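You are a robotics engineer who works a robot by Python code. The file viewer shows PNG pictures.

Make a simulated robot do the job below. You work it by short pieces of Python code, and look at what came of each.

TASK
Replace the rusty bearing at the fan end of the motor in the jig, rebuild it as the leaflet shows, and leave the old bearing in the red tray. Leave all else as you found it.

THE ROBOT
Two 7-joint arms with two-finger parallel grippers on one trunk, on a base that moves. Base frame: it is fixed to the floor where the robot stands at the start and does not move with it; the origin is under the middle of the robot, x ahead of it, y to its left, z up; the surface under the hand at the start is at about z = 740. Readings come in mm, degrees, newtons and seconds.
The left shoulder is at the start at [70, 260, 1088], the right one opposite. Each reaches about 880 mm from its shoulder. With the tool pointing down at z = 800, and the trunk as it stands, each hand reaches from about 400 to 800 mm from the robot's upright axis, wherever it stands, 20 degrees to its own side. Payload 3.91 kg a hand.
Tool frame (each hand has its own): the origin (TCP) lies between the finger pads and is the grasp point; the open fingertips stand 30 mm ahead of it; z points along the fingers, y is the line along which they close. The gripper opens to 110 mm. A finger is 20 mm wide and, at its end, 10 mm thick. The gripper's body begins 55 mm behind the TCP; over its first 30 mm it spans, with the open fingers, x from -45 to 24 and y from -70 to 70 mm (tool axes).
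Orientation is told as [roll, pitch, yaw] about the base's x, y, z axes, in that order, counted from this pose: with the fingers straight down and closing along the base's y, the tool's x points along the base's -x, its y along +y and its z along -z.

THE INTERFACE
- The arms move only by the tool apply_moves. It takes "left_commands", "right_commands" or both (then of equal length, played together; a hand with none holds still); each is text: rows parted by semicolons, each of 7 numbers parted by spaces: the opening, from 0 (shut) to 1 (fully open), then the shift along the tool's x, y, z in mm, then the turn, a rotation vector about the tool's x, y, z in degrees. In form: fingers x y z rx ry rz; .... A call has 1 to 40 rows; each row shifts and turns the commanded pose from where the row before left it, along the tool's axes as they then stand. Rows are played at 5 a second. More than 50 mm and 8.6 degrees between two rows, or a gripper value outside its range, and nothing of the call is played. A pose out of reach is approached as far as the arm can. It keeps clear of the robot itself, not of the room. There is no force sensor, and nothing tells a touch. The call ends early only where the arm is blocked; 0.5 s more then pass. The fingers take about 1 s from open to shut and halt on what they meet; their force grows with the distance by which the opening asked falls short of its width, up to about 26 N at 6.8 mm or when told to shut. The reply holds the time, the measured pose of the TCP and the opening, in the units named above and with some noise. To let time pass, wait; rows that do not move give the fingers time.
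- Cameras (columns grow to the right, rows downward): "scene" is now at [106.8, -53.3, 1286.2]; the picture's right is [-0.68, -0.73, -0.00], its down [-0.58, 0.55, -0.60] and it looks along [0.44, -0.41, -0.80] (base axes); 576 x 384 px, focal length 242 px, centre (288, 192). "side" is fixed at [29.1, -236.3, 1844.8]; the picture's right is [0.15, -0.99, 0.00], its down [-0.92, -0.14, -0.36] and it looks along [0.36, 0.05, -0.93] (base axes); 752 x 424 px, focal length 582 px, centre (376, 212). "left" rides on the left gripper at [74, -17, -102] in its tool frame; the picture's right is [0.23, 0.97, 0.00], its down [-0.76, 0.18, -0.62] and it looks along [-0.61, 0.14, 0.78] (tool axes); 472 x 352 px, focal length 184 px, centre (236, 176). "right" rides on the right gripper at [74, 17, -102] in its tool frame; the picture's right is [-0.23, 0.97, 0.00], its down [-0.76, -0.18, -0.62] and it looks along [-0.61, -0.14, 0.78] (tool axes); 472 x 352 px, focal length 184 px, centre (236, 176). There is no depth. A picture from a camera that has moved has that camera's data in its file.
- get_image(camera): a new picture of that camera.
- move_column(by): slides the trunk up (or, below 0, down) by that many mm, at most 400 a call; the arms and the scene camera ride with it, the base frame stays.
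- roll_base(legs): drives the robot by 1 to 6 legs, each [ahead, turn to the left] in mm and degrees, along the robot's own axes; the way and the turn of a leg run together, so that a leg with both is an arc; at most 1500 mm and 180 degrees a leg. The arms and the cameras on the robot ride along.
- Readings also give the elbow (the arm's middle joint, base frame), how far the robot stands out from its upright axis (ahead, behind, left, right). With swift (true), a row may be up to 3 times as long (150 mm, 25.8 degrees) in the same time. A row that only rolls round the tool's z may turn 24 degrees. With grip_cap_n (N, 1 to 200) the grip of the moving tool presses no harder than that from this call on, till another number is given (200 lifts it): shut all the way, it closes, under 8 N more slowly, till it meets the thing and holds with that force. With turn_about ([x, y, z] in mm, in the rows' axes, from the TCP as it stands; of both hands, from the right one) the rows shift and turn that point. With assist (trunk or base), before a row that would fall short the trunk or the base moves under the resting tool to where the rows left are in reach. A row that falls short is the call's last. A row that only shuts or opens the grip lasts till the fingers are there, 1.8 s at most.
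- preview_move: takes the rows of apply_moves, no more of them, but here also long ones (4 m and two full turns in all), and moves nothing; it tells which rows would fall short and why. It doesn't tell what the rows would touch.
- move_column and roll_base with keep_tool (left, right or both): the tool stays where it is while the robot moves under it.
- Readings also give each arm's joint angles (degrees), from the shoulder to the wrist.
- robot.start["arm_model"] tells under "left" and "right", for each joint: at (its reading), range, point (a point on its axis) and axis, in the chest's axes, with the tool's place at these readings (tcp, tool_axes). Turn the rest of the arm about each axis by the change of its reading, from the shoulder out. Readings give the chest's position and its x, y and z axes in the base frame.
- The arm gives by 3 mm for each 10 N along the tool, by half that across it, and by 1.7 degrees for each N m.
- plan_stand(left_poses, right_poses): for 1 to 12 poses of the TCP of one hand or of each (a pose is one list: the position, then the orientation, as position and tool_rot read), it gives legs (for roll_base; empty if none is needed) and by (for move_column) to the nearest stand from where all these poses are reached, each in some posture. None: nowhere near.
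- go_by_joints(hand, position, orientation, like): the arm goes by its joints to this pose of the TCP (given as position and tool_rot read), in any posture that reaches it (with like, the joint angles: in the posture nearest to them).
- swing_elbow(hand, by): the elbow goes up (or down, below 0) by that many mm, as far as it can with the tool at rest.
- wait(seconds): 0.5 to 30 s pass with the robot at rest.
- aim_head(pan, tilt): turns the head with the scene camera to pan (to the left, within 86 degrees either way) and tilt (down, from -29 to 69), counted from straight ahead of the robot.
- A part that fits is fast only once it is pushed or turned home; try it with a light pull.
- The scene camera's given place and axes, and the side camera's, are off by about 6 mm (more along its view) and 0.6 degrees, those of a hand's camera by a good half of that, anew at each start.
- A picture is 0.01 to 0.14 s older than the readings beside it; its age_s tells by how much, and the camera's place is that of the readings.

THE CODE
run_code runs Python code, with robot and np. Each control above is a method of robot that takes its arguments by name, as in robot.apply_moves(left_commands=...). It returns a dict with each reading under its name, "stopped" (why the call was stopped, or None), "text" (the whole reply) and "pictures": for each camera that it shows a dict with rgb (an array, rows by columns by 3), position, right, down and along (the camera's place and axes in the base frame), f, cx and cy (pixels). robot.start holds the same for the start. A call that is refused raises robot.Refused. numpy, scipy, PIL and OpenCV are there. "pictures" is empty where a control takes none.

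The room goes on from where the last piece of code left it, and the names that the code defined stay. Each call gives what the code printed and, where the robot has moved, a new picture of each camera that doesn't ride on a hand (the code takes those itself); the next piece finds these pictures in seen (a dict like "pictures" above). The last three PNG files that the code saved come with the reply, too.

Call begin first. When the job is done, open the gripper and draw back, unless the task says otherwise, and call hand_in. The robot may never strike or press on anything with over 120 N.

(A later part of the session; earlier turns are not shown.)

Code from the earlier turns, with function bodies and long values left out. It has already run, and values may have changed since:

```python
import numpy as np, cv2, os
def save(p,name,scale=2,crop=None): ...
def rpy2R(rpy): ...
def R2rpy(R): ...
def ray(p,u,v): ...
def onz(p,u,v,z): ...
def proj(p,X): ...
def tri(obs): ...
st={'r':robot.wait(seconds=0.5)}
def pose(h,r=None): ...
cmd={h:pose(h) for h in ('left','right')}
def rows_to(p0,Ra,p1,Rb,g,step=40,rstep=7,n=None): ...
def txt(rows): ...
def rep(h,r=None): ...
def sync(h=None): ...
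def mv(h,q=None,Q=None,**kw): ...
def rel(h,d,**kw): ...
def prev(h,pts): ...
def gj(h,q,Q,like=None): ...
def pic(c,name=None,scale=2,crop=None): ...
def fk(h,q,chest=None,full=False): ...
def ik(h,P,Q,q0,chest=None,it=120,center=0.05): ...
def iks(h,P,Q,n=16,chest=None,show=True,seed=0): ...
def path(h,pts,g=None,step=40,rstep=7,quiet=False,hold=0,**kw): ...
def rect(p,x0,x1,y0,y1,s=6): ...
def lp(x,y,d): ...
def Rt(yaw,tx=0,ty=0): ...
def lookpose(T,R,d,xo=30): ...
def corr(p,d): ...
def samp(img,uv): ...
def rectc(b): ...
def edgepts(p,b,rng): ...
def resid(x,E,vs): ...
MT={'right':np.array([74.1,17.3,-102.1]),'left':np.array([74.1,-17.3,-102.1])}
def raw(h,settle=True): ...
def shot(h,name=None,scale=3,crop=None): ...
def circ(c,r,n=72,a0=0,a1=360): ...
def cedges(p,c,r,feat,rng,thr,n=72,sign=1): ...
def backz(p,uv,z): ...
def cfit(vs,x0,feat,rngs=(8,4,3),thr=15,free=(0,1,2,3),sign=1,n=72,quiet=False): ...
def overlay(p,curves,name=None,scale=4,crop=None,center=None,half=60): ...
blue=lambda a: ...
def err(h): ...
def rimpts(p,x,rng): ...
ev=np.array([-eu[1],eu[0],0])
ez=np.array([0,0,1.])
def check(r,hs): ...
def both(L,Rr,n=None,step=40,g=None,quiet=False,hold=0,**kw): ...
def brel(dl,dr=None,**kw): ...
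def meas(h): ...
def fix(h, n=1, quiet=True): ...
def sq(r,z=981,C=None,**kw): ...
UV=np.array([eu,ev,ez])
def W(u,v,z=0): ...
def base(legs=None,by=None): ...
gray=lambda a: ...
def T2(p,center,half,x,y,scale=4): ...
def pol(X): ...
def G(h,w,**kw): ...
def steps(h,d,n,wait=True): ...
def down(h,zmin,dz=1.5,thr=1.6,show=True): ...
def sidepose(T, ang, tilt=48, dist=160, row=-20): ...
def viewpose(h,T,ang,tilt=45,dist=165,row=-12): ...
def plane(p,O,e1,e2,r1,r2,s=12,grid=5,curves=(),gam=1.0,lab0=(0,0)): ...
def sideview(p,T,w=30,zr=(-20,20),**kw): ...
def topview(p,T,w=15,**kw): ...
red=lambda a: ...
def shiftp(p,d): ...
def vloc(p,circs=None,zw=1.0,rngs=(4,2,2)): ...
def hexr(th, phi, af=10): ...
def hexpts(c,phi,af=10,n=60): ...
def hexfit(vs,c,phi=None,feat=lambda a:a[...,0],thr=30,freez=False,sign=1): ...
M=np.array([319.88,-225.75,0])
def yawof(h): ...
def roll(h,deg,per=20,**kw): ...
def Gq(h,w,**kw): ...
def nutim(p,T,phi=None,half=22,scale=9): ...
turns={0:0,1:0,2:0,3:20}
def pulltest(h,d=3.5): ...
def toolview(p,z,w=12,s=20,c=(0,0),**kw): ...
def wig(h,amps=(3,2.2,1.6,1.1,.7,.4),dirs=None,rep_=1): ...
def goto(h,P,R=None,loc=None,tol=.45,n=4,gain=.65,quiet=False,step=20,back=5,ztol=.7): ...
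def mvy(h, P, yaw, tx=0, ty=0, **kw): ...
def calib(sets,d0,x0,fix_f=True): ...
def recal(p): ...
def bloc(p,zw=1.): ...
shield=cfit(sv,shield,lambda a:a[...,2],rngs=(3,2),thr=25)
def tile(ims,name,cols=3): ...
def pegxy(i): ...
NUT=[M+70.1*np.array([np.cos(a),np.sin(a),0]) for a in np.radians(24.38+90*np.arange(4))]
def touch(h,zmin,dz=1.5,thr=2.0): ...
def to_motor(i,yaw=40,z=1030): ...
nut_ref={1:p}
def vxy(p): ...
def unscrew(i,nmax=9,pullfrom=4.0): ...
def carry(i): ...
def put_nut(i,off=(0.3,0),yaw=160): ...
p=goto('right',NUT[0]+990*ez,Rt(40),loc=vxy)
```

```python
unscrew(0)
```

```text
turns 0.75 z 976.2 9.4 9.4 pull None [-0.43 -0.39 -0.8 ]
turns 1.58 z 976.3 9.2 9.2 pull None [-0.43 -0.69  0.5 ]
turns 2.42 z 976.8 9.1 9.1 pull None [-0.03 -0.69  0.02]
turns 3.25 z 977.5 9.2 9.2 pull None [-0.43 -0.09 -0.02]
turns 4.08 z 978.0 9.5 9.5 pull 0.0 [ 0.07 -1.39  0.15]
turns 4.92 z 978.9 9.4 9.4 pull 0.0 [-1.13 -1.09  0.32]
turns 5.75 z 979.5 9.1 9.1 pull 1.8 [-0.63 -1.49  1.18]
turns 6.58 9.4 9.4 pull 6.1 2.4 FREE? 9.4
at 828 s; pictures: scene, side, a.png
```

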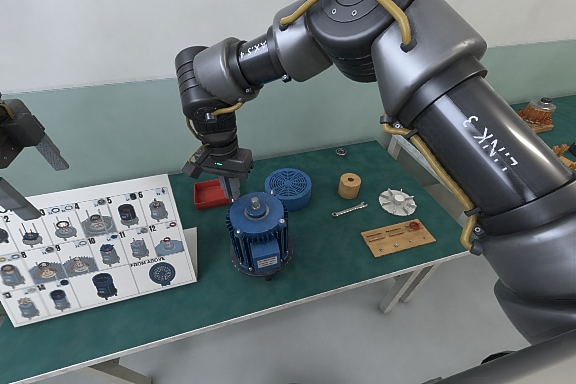

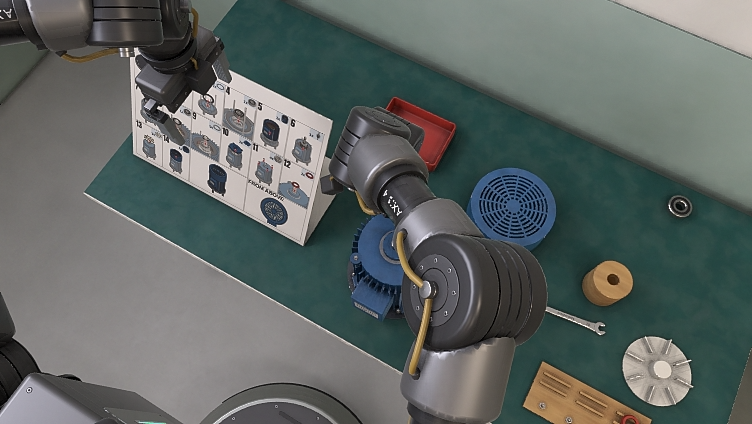

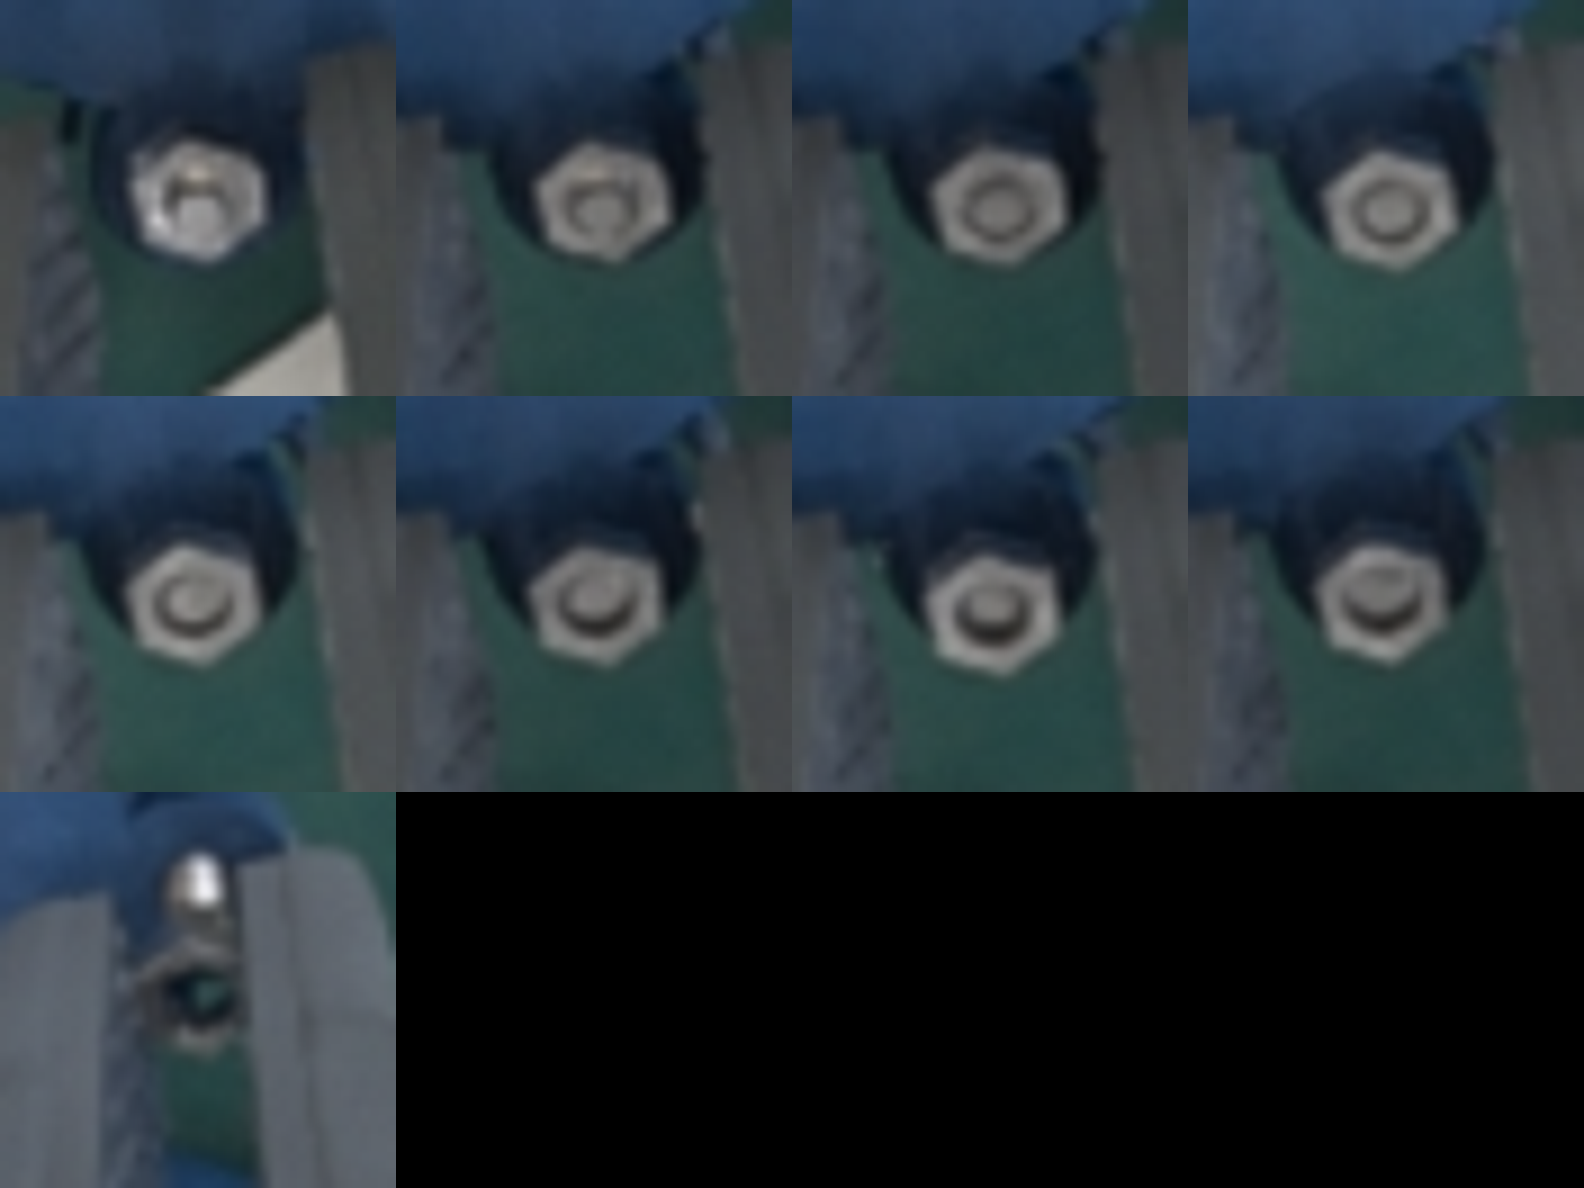

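```python
p=carry(2)
```

```text
at 836 s; pictures: scene, side, a.png
```

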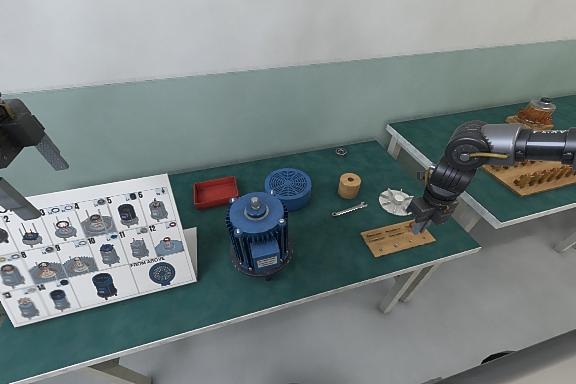

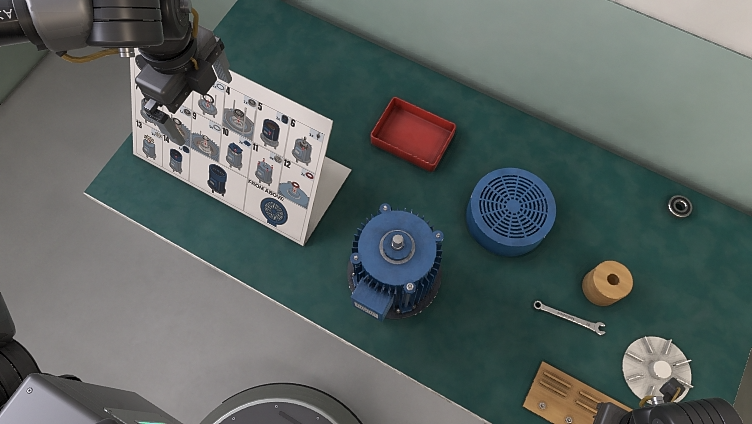

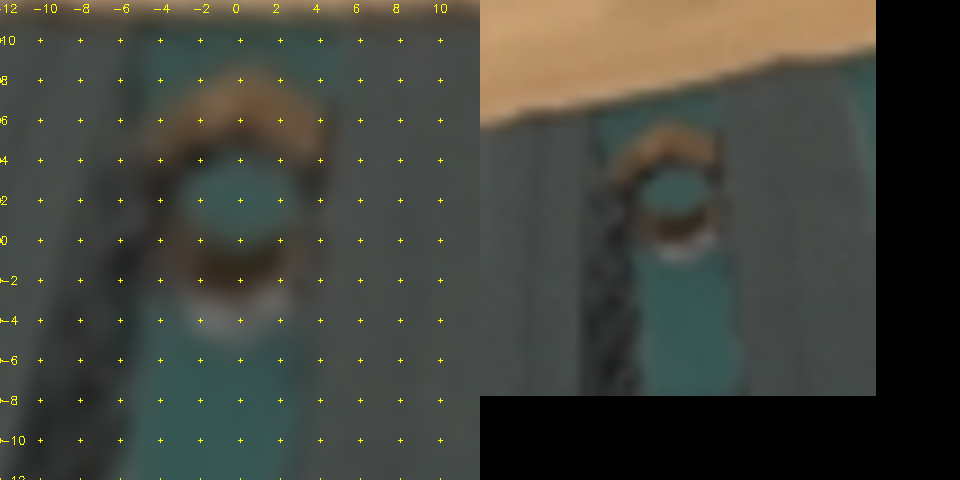

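```python
put_nut(2,off=(0.2,0))
to_motor(2)
p=goto('right',NUT[2]+990*ez,Rt(40),loc=vxy);rep('right')
print(robot.preview_move(right_commands=txt([[.2,0,0,14,0,0,30]]+[[.2,0,0,0,0,0,-50]]*6))['text'])
print(hexfit([p],NUT[2]+950.2*ez));nut_ref[2]=p
```

```text
right at [  90.46 -615.59  787.  ] err [ 0.05 -0.12  0.59] [ 0.02 -0.    0.13] it 5
[(779.5, 780.7), (778.0, 778.6), (776.5, 777.6), (775.0, 777.6)] [ 0.54  0.69  2.6  -0.09  0.03  0.1 ]
end: [  0.16   0.25 776.41]
right grip 20 -> 20.5 err [ 1.74  1.29 -1.    0.03  0.09  0.1 ]
right at [ 256.03 -254.69  990.  ] err [-0.06  0.33  0.06] [0.06 0.09 0.1 ] it 2
right pos [ 257.3 -254.8  990.6] rot [ 0.1  0.1 40.1] w 20.5 j [ 116.   13. -110.  110.  -69.   20.  125.] el [ 120. -442. 1322.] stop None
every row is in reach
(array([ 255.59, -254.96,  950.2 ]), np.float64(11.109200247939478), np.float64(10.517307426855483), np.float64(0.08025998808556345), 49)
at 865 s; pictures: scene, side, b.png
```

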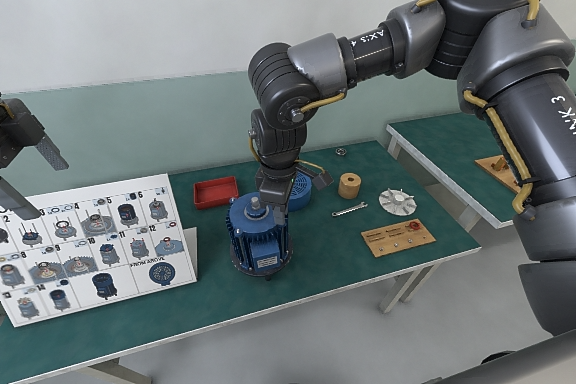

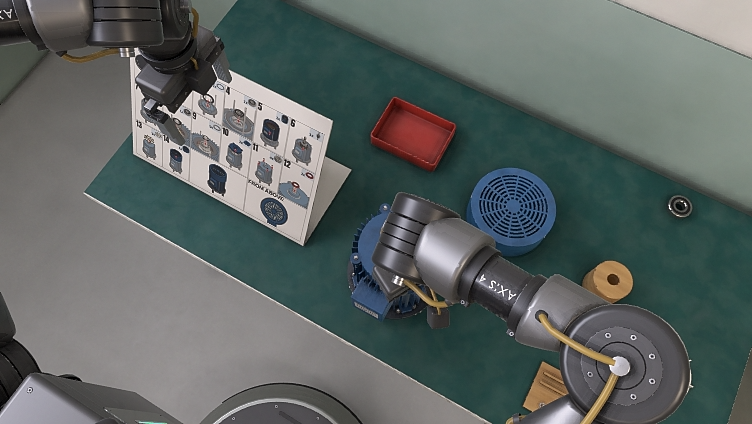

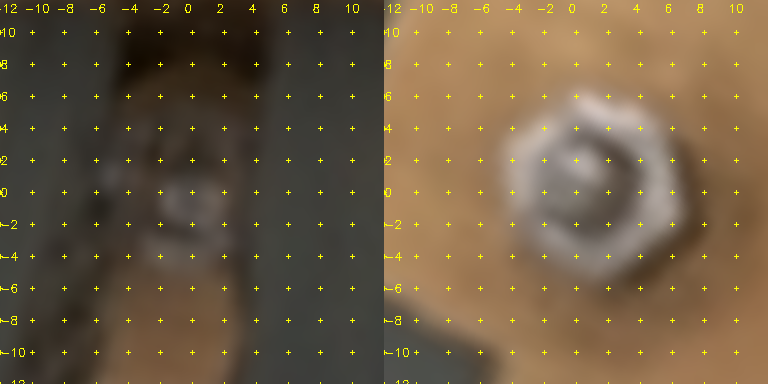

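```python
_pt=pulltest
def pulltest(h,d=3.5):
    z0=pose(h)[0][2];rel(h,[0,0,d],quiet=True,step=2);st['r']=robot.wait(seconds=.5);dz=pose(h)[0][2]-z0
    return dz if dz<.9 else max(dz,1.81)
unscrew(2)
```

```text
turns 0.75 z 976.8 9.2 9.2 pull None [ 0.87 -0.21  0.6 ]
turns 1.58 z 976.3 9.0 9.0 pull None [ 1.57 -0.51  1.9 ]
turns 2.42 z 976.2 9.1 9.1 pull None [ 0.67 -1.11  1.32]
turns 3.25 z 977.6 9.0 9.0 pull None [ 0.47 -1.01  0.68]
turns 4.08 z 979.3 9.0 9.0 pull 0.1 [ 1.67 -2.61  0.65]
turns 4.92 z 979.7 9.5 9.5 pull 0.1 [ 0.97 -1.21  1.22]
turns 5.75 9.2 9.2 pull 3.5 3.9 FREE? 9.2
at 945 s; pictures: scene, side, a.png
```

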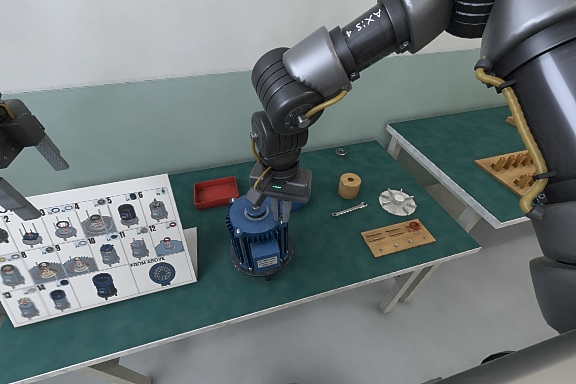

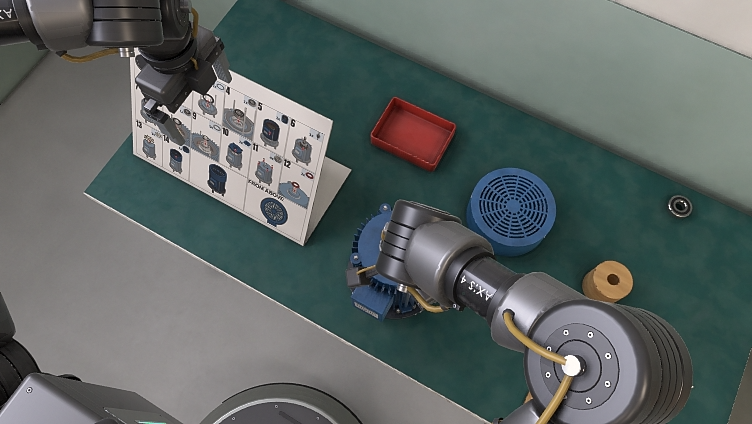

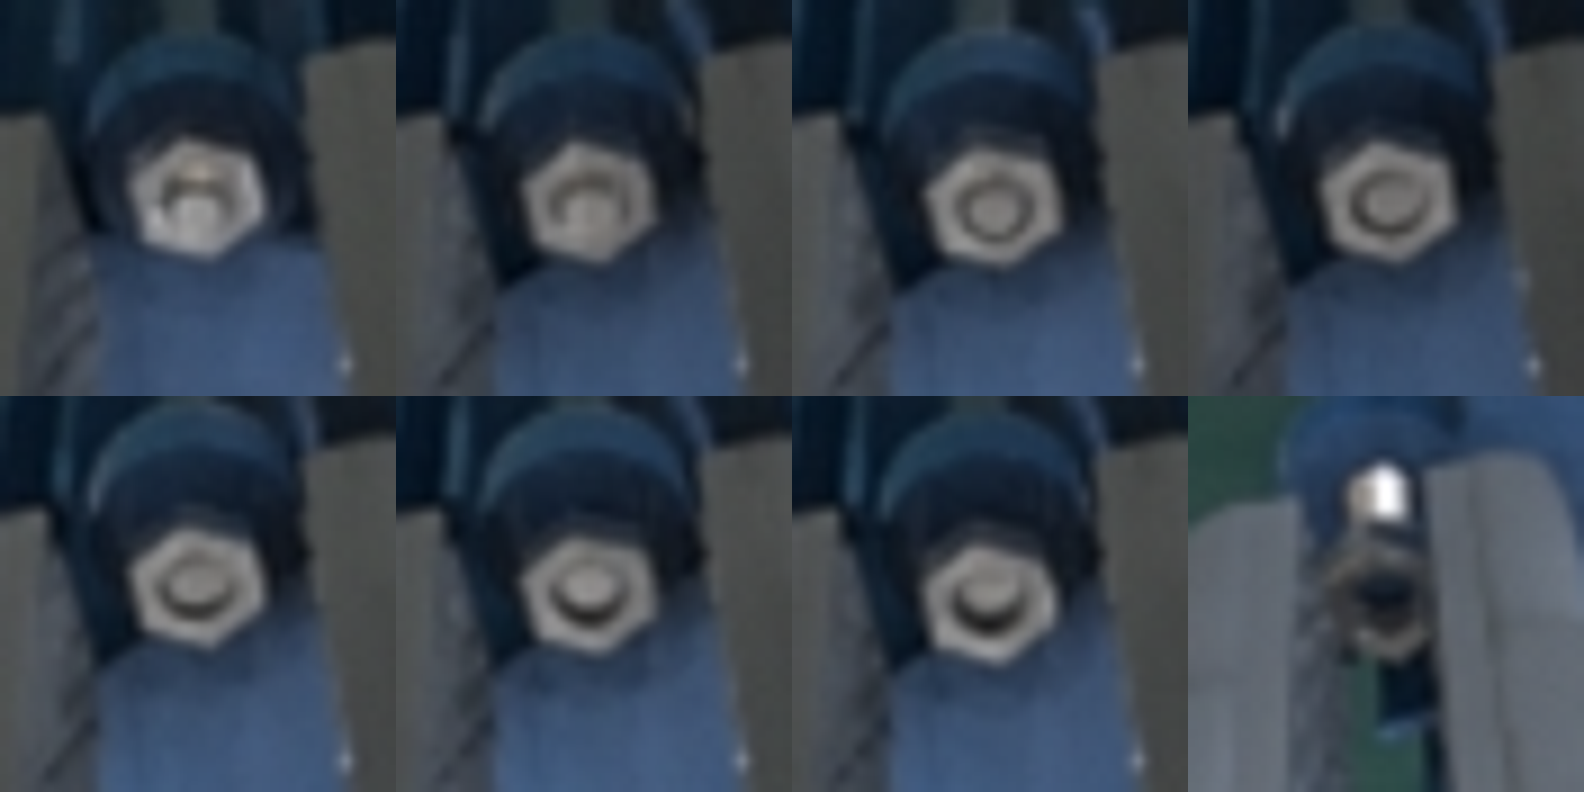

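```python
p=carry(3)
```

```text
at 953 s; pictures: scene, side, a.png
```

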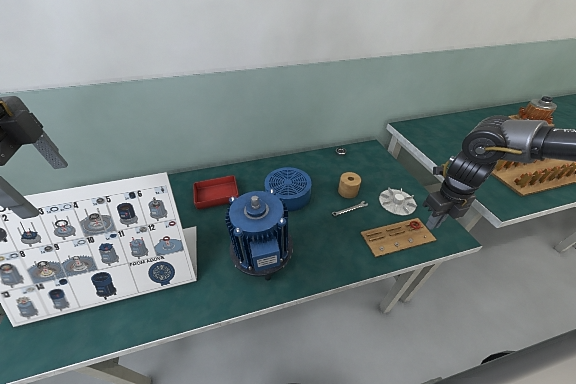

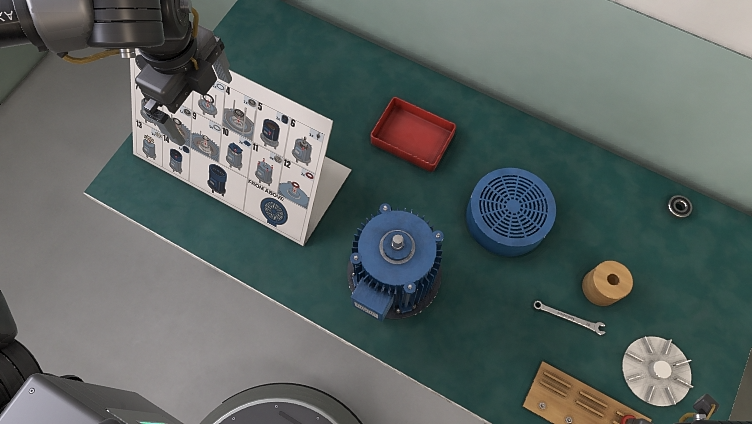

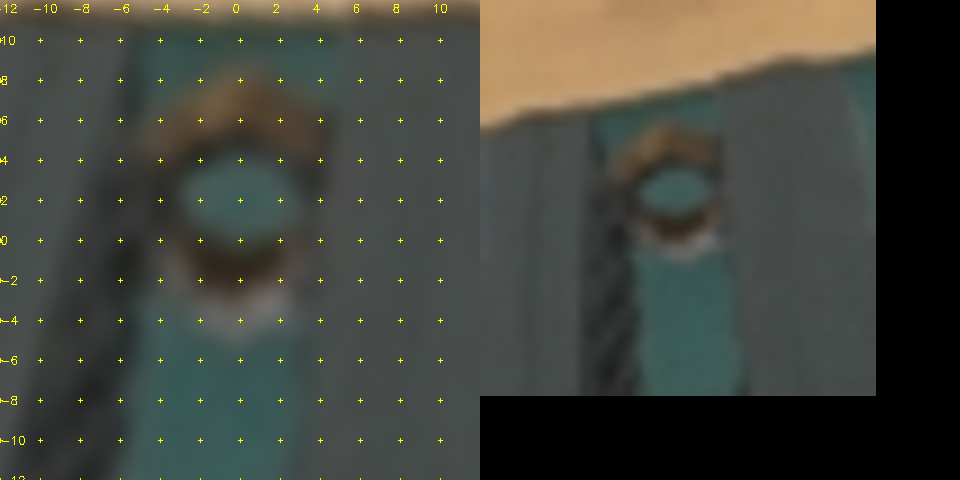

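```python
put_nut(3,off=(0.2,0))
path('right',[([*cmd['right'][0][:2],900],None),(W(330,-300,1040),None),(M+1030*ez,None)],quiet=True,g=60/110)
stud_views=[]
for yaw in (160,250,70):
    mvy('right',lookpose(M+950*ez,Rt(yaw),75,10),yaw,quiet=True);p=shot('right');stud_views.append(shiftp(p,vloc(p)[0]))
mvy('right',M+1010*ez,160,quiet=True)
tile([topview(v,n+952*ez,12,s=14,grid=2) for v in stud_views for n in NUT],'a.png',4)
```

```text
right at [  72.62 -662.89  787.  ] err [-0.09 -0.06  0.17] [ 0.18  0.01 -0.08] it 1
[(779.5, 778.7), (778.0, 778.3), (776.5, 776.3), (775.0, 776.3), (773.5, 776.3)] [ 0.68  1.49  2.8   0.09 -0.03 -0.1 ]
end: [  1.2    0.28 776.7 ]
right grip 20 -> 20.4 err [ 1.28  1.49  0.1   0.09 -0.03 -0.1 ]
at 985 s; pictures: scene, side, b.png, a.png
```

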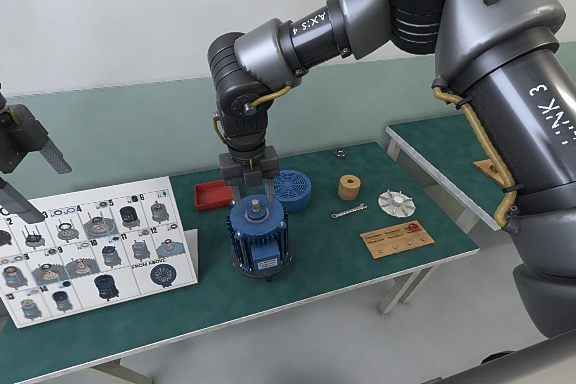

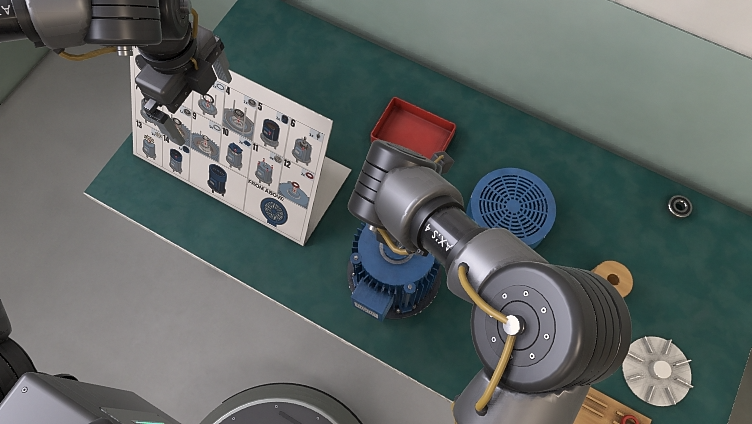

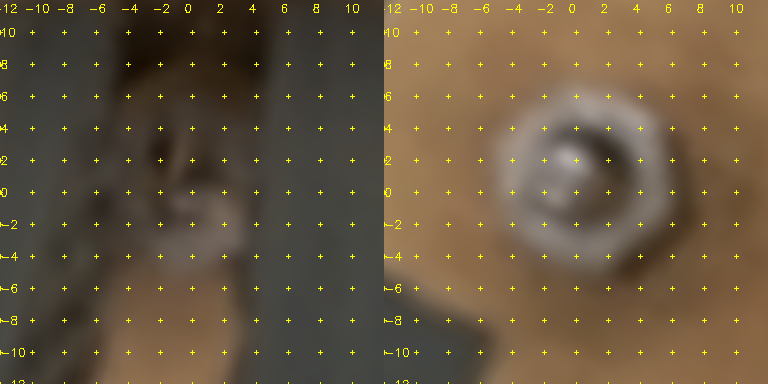

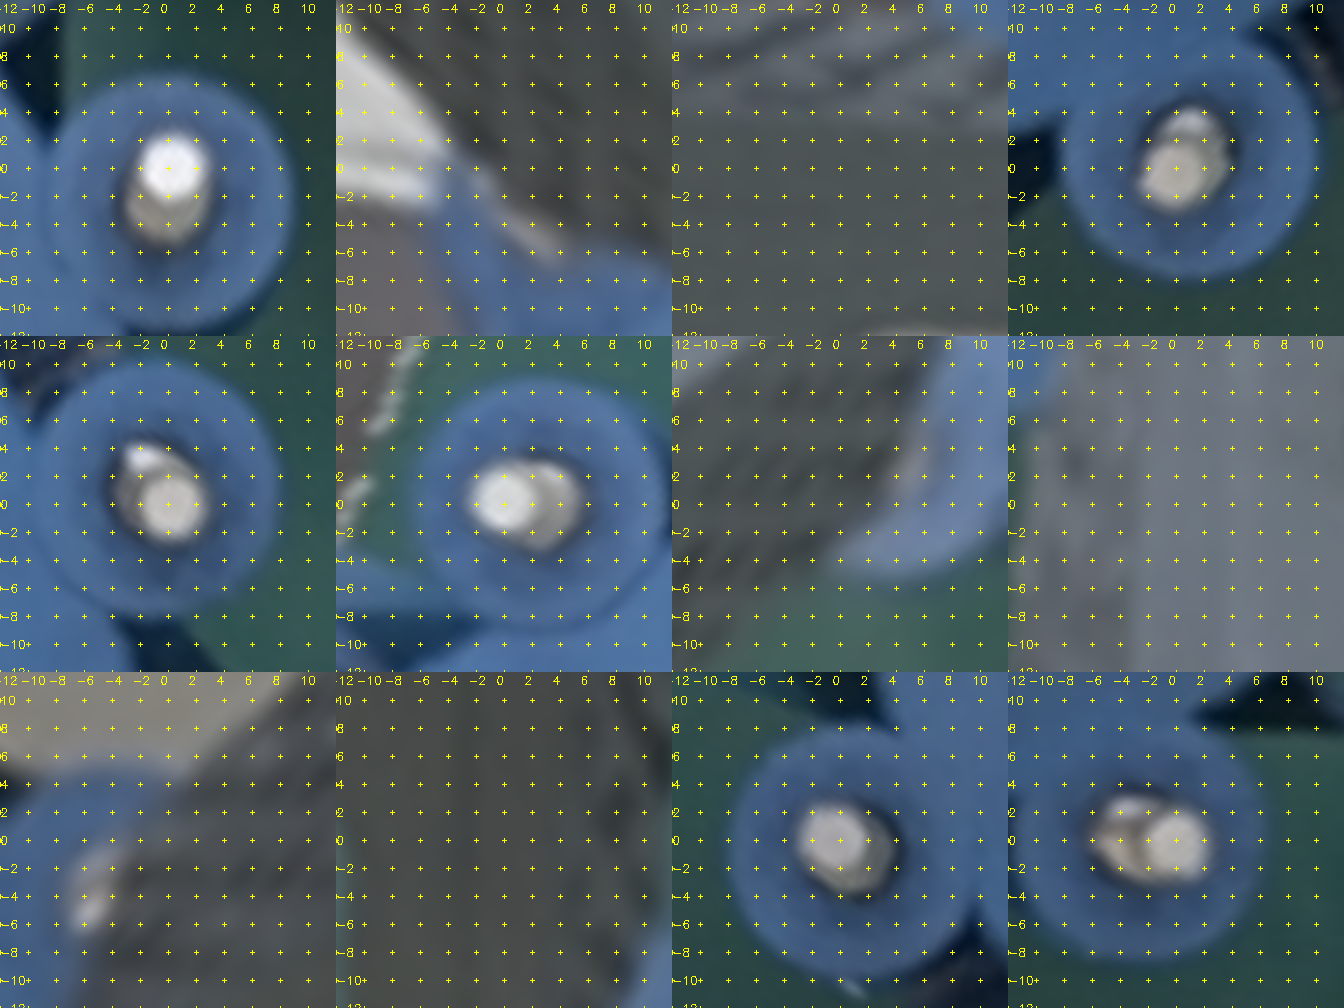

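```python
p=goto('right',M+976.3*ez,Rt(160),loc=vxy,tol=.6)
G('right',0)
shield_grip=shot('right');print(shield_grip['P'],vloc(shield_grip))
steps('right',[0,0,2],5)
p=shot('right')
tile([overlay(q,[circ(shield[:3],shield[3])],scale=2,crop=(100,0,400,220)) for q in (shield_grip,p)],'a.png')
```

```text
right at [ 319.88 -225.75  976.3 ] err [-0.24  0.02 -0.1 ] [-0.03  0.02 -0.02] it 2
right grip 0 -> 47.2 err [-2.18 -0.75 -0.1   0.13  0.06 -0.1 ]
[ 318.14 -226.51  975.96] (array([ 0.7 ,  0.91, -0.03]), [59, 51], np.float64(0.06639031475346258))
[ 319.88 -225.75  978.3 ] err [-1.88 -0.65 -1.8   0.07  0.19 -0.  ] w 47.2
[ 319.88 -225.75  980.3 ] err [-0.28 -1.35 -0.9   0.07  0.19 -0.  ] w 47.2
[ 319.88 -225.75  982.3 ] err [-0.48  1.25 -0.1  -0.03  0.22  0.  ] w 47.2
[ 319.88 -225.75  984.3 ] err [ 0.32 -0.45 -0.4  -0.03  0.22  0.1 ] w 47.2
[ 319.88 -225.75  986.3 ] err [ 0.32  0.45 -0.7  -0.03  0.22  0.1 ] w 47.2
at 996 s; pictures: scene, side, a.png
```

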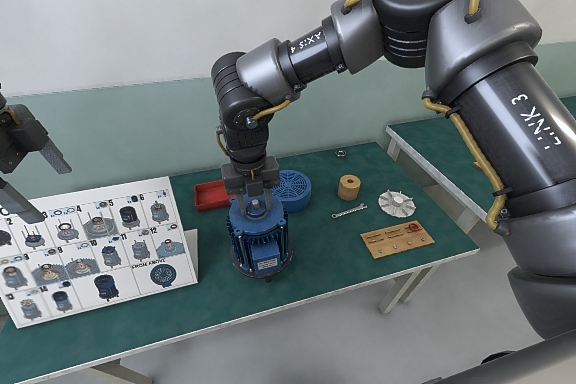

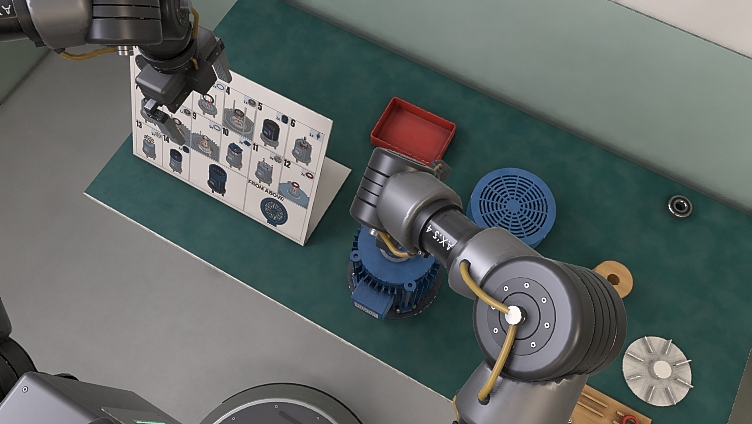

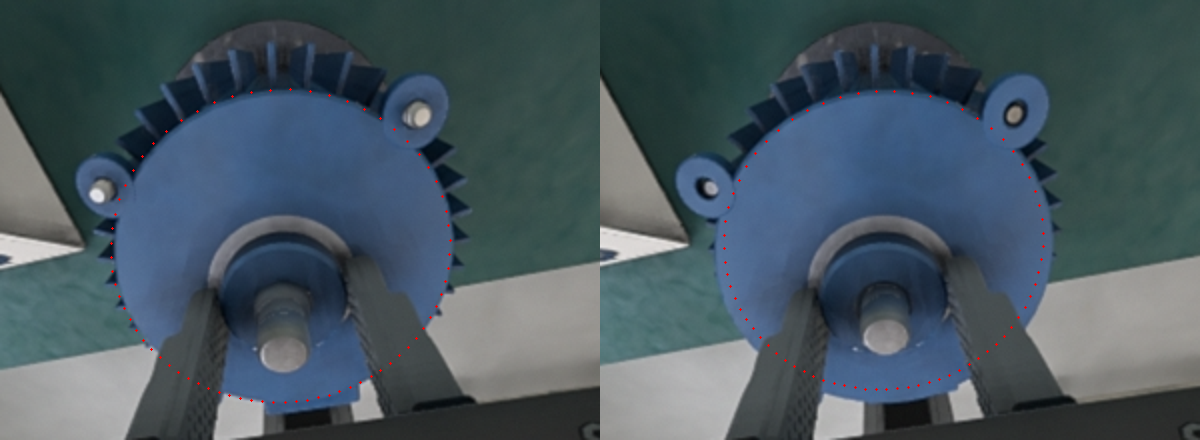

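```python
rel('right',[0,0,20],step=3);rel('right',[0,0,30],step=5,quiet=True);rel('right',[0,0,35],step=10)
p=shot('right');shield_held=p
P,R=viewpose('left',M+985*ez,100,tilt=55,dist=300,row=-12);print(UV@P,UV@(P+R@MT['left']))
prev('left',[(P+80*ez,R),(P,R)])
tile([overlay(p,[],scale=2,crop=(100,0,400,220))],'a.png')
```

```text
right pos [ 318.6 -225.  1005.8] rot [  0.   -0.1 160. ] w 47.2 j [ 123.    0. -124.   95.  -54.   30.    3.] el [ 136. -365. 1368.] stop None
   err [-1.28  0.75 -0.5 ] [ 0.03  0.09 -0.  ]
right pos [ 319.  -226.3 1072.3] rot [  0.   -0.1 160. ] w 47.2 j [ 130.    1. -123.   92.  -56.   39.    0.] el [ 111. -356. 1406.] stop None
   err [-0.88 -0.55  1.  ] [ 0.03  0.09 -0.  ]
[ 282.05   36.69 1033.92] [ 204.    137.28 1031.78]
left hand would fall short: row 6, 7, 8 (row 6: joint 4 at its end (1 is at the shoulder); short by 8.0 mm and 2.0 degrees; the last pose is in reach with the trunk moved by 50.0 mm; with assist the robot looks for a place from which the rows are in reach)
at 1001 s; pictures: scene, side, a.png
```

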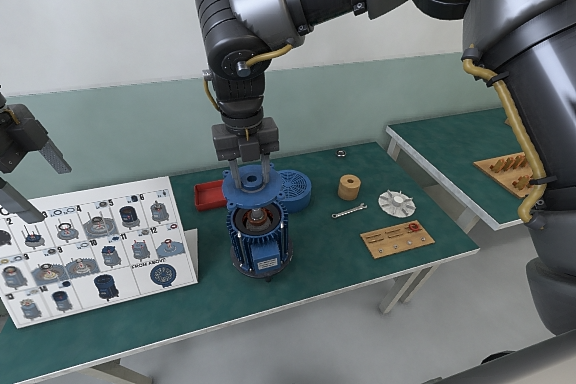

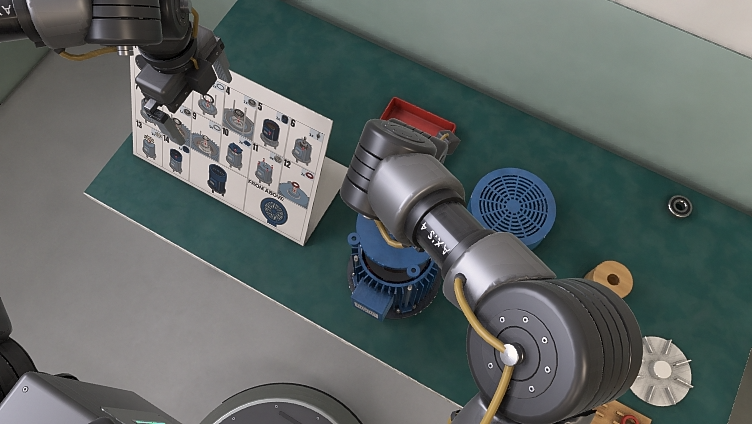

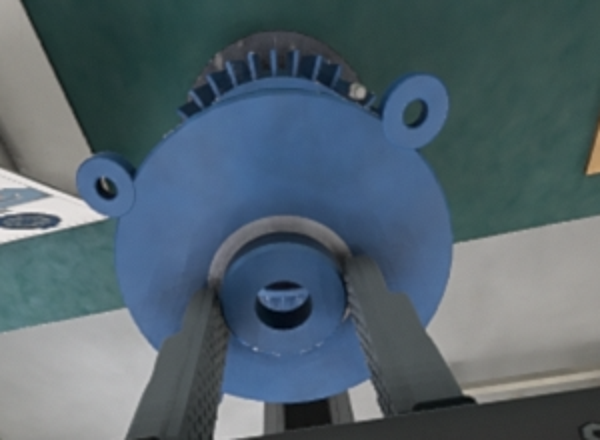

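```python
rel('right',[0,0,30],quiet=True)
P,R=viewpose('left',M+1010*ez,70,tilt=60,dist=290,row=-16);print(UV@P,UV@(P+R@MT['left']))
path('left',[(P+70*ez+40*ev,R),(P,R)])
l1=shot('left')
tile([sideview(l1,M+1010*ez,100,(-90,80),s=6,grid=10,gam=.7),overlay(l1,[],scale=2)],'a.png')
```

```text
[ 369.79   57.92 1063.08] [ 352.49  183.39 1049.95]
left pos [ 368.4  -73.7 1062.8] rot [   0.2  -60.2 -110.4] w 110.0 j [ 102.   50. -104.  113.  -24.   26.   81.] el [ 353.  373. 1219.] stop None
   err [ 1.1  -1.65 -0.28] [-0.22 -0.02 -0.23]
at 1006 s; pictures: scene, side, a.png
```

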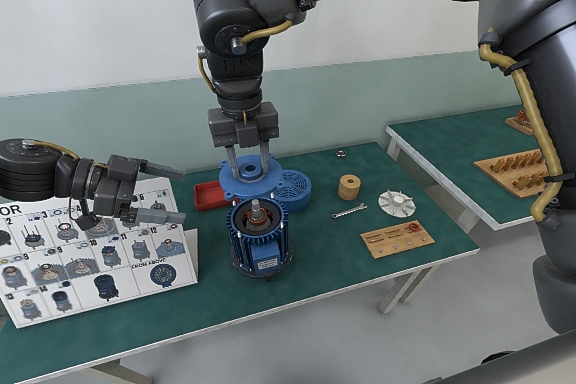

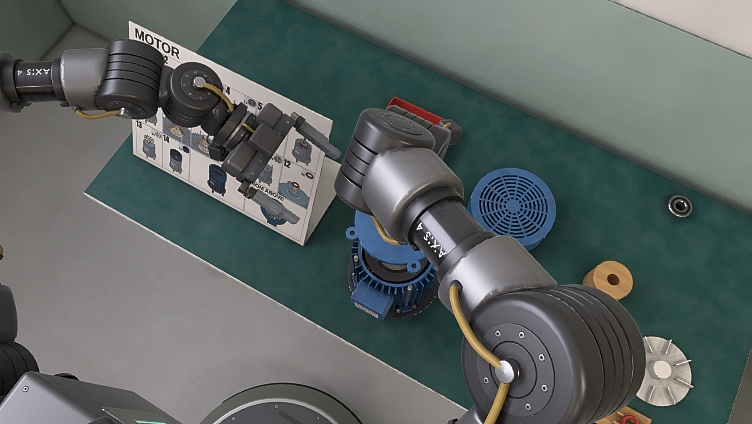

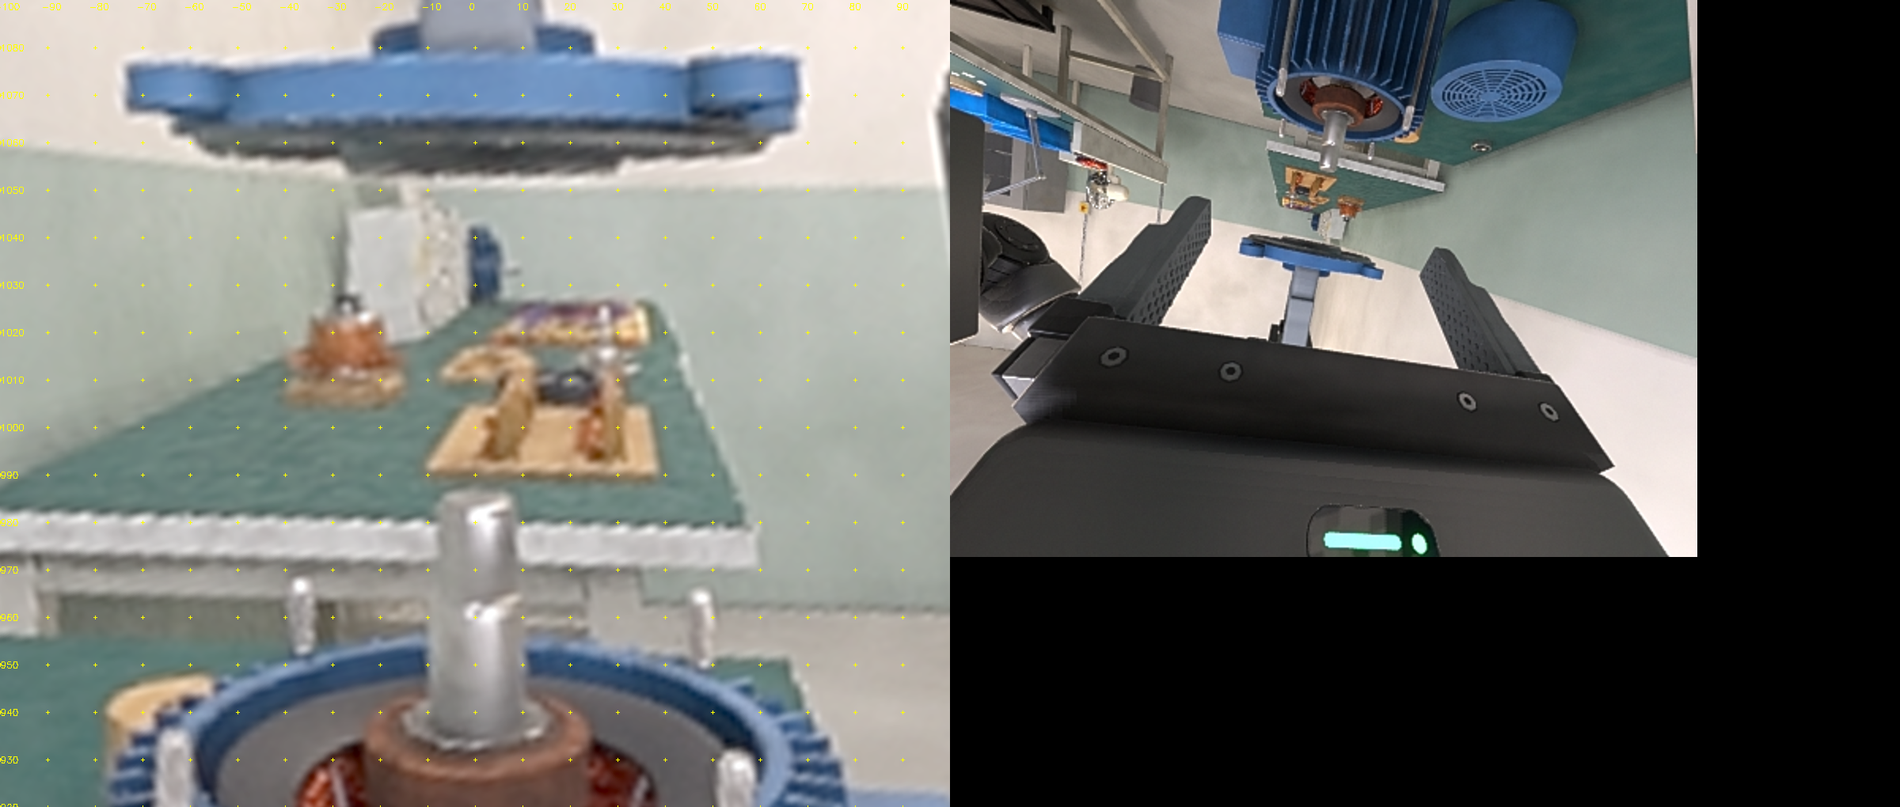

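```python
mv('left',W(380,200,1130),Rt(250),quiet=True)
SP=W(335,-312)
path('right',[(SP+1080*ez,None),(SP+800*ez,None)],step=30,quiet=True)
p=goto('right',SP+796*ez,Rt(160),tol=1,n=2)
z=touch('right',783)
mv('right',[*cmd['right'][0][:2],z-.3],quiet=True);shield_put=shot('right');G('right',62)
rel('right',[0,0,50],step=10,quiet=True);shield_tab_view=shot('right')
path('right',[(SP+1040*ez,None),(M+1030*ez,None)],g=1,quiet=True)
ov=[]
for yaw in (160,250,70):
    mvy('right',lookpose(M+950*ez,Rt(yaw),72,10),yaw,quiet=True);ov.append(shot('right'))
tile([overlay(c,[],center=M+935*ez,half=100,scale=3.2) for c in ov],'a.png',3)
```

```text
right at [ 208.09 -407.76  796.  ] err [-0.86 -0.39 -0.  ] [0.01 0.1  0.04] it 1
[(794.5, 794.0), (793.0, 792.8), (791.5, 791.1), (790.0, 790.7), (788.5, 790.2), (787.0, 790.2)] [ 1.01 -1.04  3.2   0.03  0.09 -0.  ]
right grip 62 -> 62.3 err [ 1.11 -0.44 -0.    0.03  0.09 -0.  ]
at 1039 s; pictures: scene, side, a.png
```

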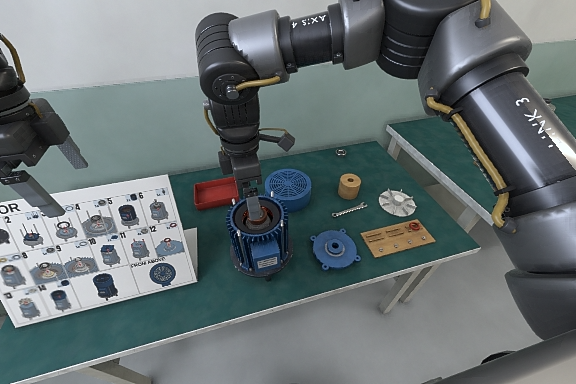

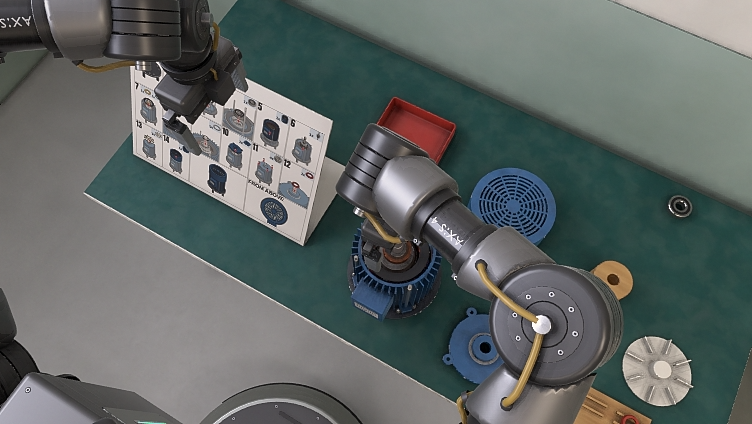

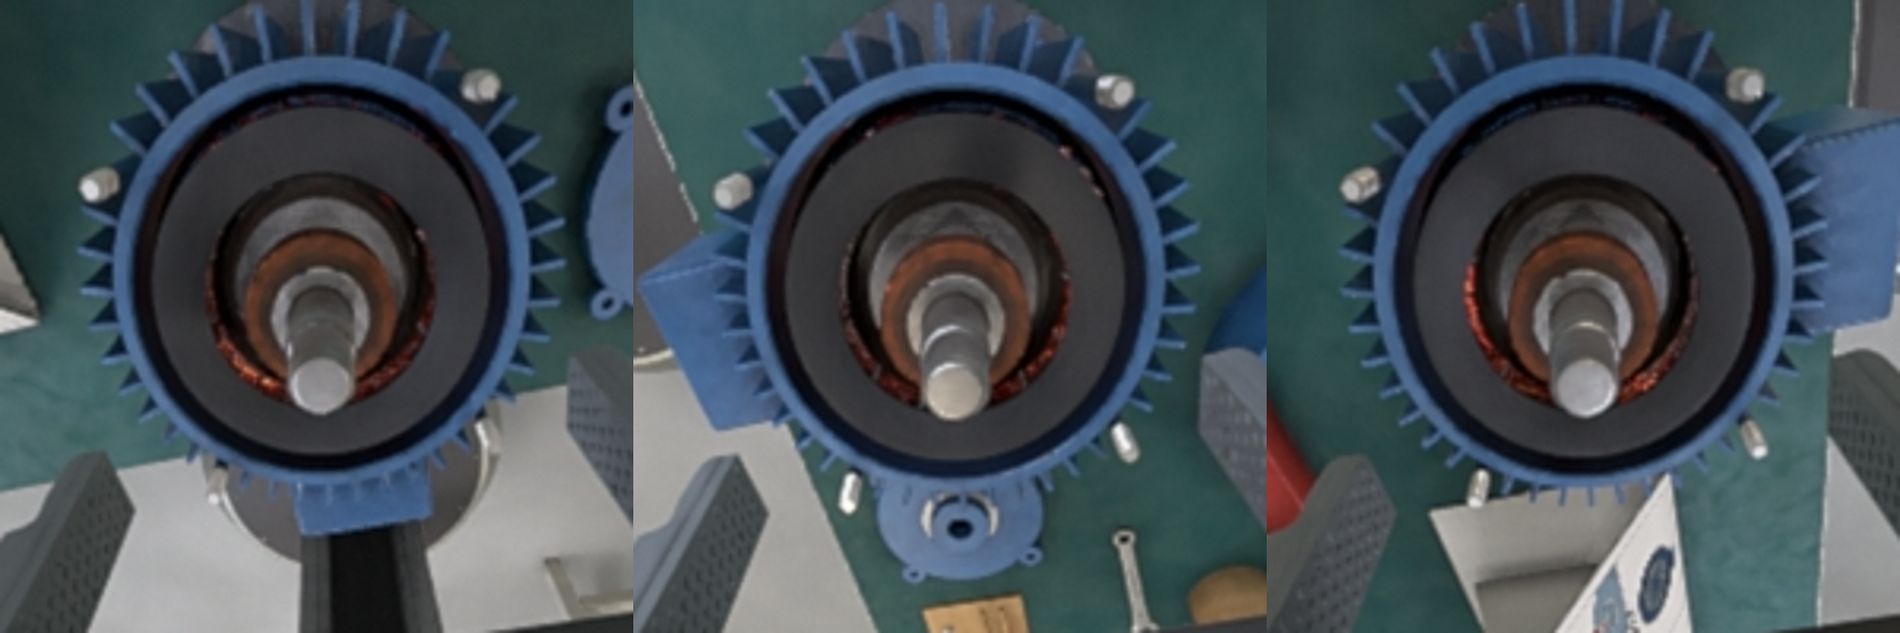

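```python
hin=cfit(ov,[*M[:2],935,59],lambda a:a[...,2],rngs=(4,2,2),thr=25,sign=-1)
hout=cfit(ov,[*M[:2],935,64],lambda a:a[...,2],rngs=(3,2,2),thr=15)
wash=cfit(ov,[*M[:2],939,15],lambda a:a[...,2],rngs=(3,2,2),thr=15)
brg=cfit(ov,[*M[:2],937,23.5],lambda a:a[...,0]-a[...,2],rngs=(3,2,2),thr=15)
baf=cfit(ov,[*M[:2],925,55],lambda a:a[...,1],rngs=(4,2,2),thr=10)
shaft=cfit(ov,[*M[:2],986,7.5],lambda a:a[...,0],rngs=(2.5,2),thr=15)
P,R=viewpose('right',M+945*ez,-110,tilt=45,dist=185,row=-8);print(P-M,(P+R@[0,0,30])-M,P+R@MT['right']-M)
P=P+6*ez
path('right',[(P+50*ez,R),(P,R)],quiet=True)
sd2=shot('right')
tile([sideview(sd2,M+945*ez,45,(-35,45),s=12,gam=.7),topview(ov[0],M+938*ez,45,s=10,gam=.7)],'a.png')
```

```text
fit [ 320.3  -226.59  936.11   58.86] n [72, 72, 72] med res 0.17911256185328028
fit [ 320.29 -226.77  936.92   64.13] n [67, 65, 66] med res 0.14764014287770166
fit [ 320.52 -226.82  939.48   15.2 ] n [57, 56, 54] med res 0.1799511663258233
fit [ 320.59 -226.86  936.81   23.83] n [55, 56, 55] med res 0.2057641825261456
fit [ 320.22 -226.74  931.26   53.68] n [72, 70, 72] med res 0.16511326961448702
fit [ 320.27 -226.34  986.7     7.38] n [72, 67, 72] med res 0.14084732171388392
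[-21.92 -48.25 973.  ] [-14.66 -28.32 951.79] [ -80.79 -159.42  992.8 ]
at 1042 s; pictures: scene, side, a.png
```

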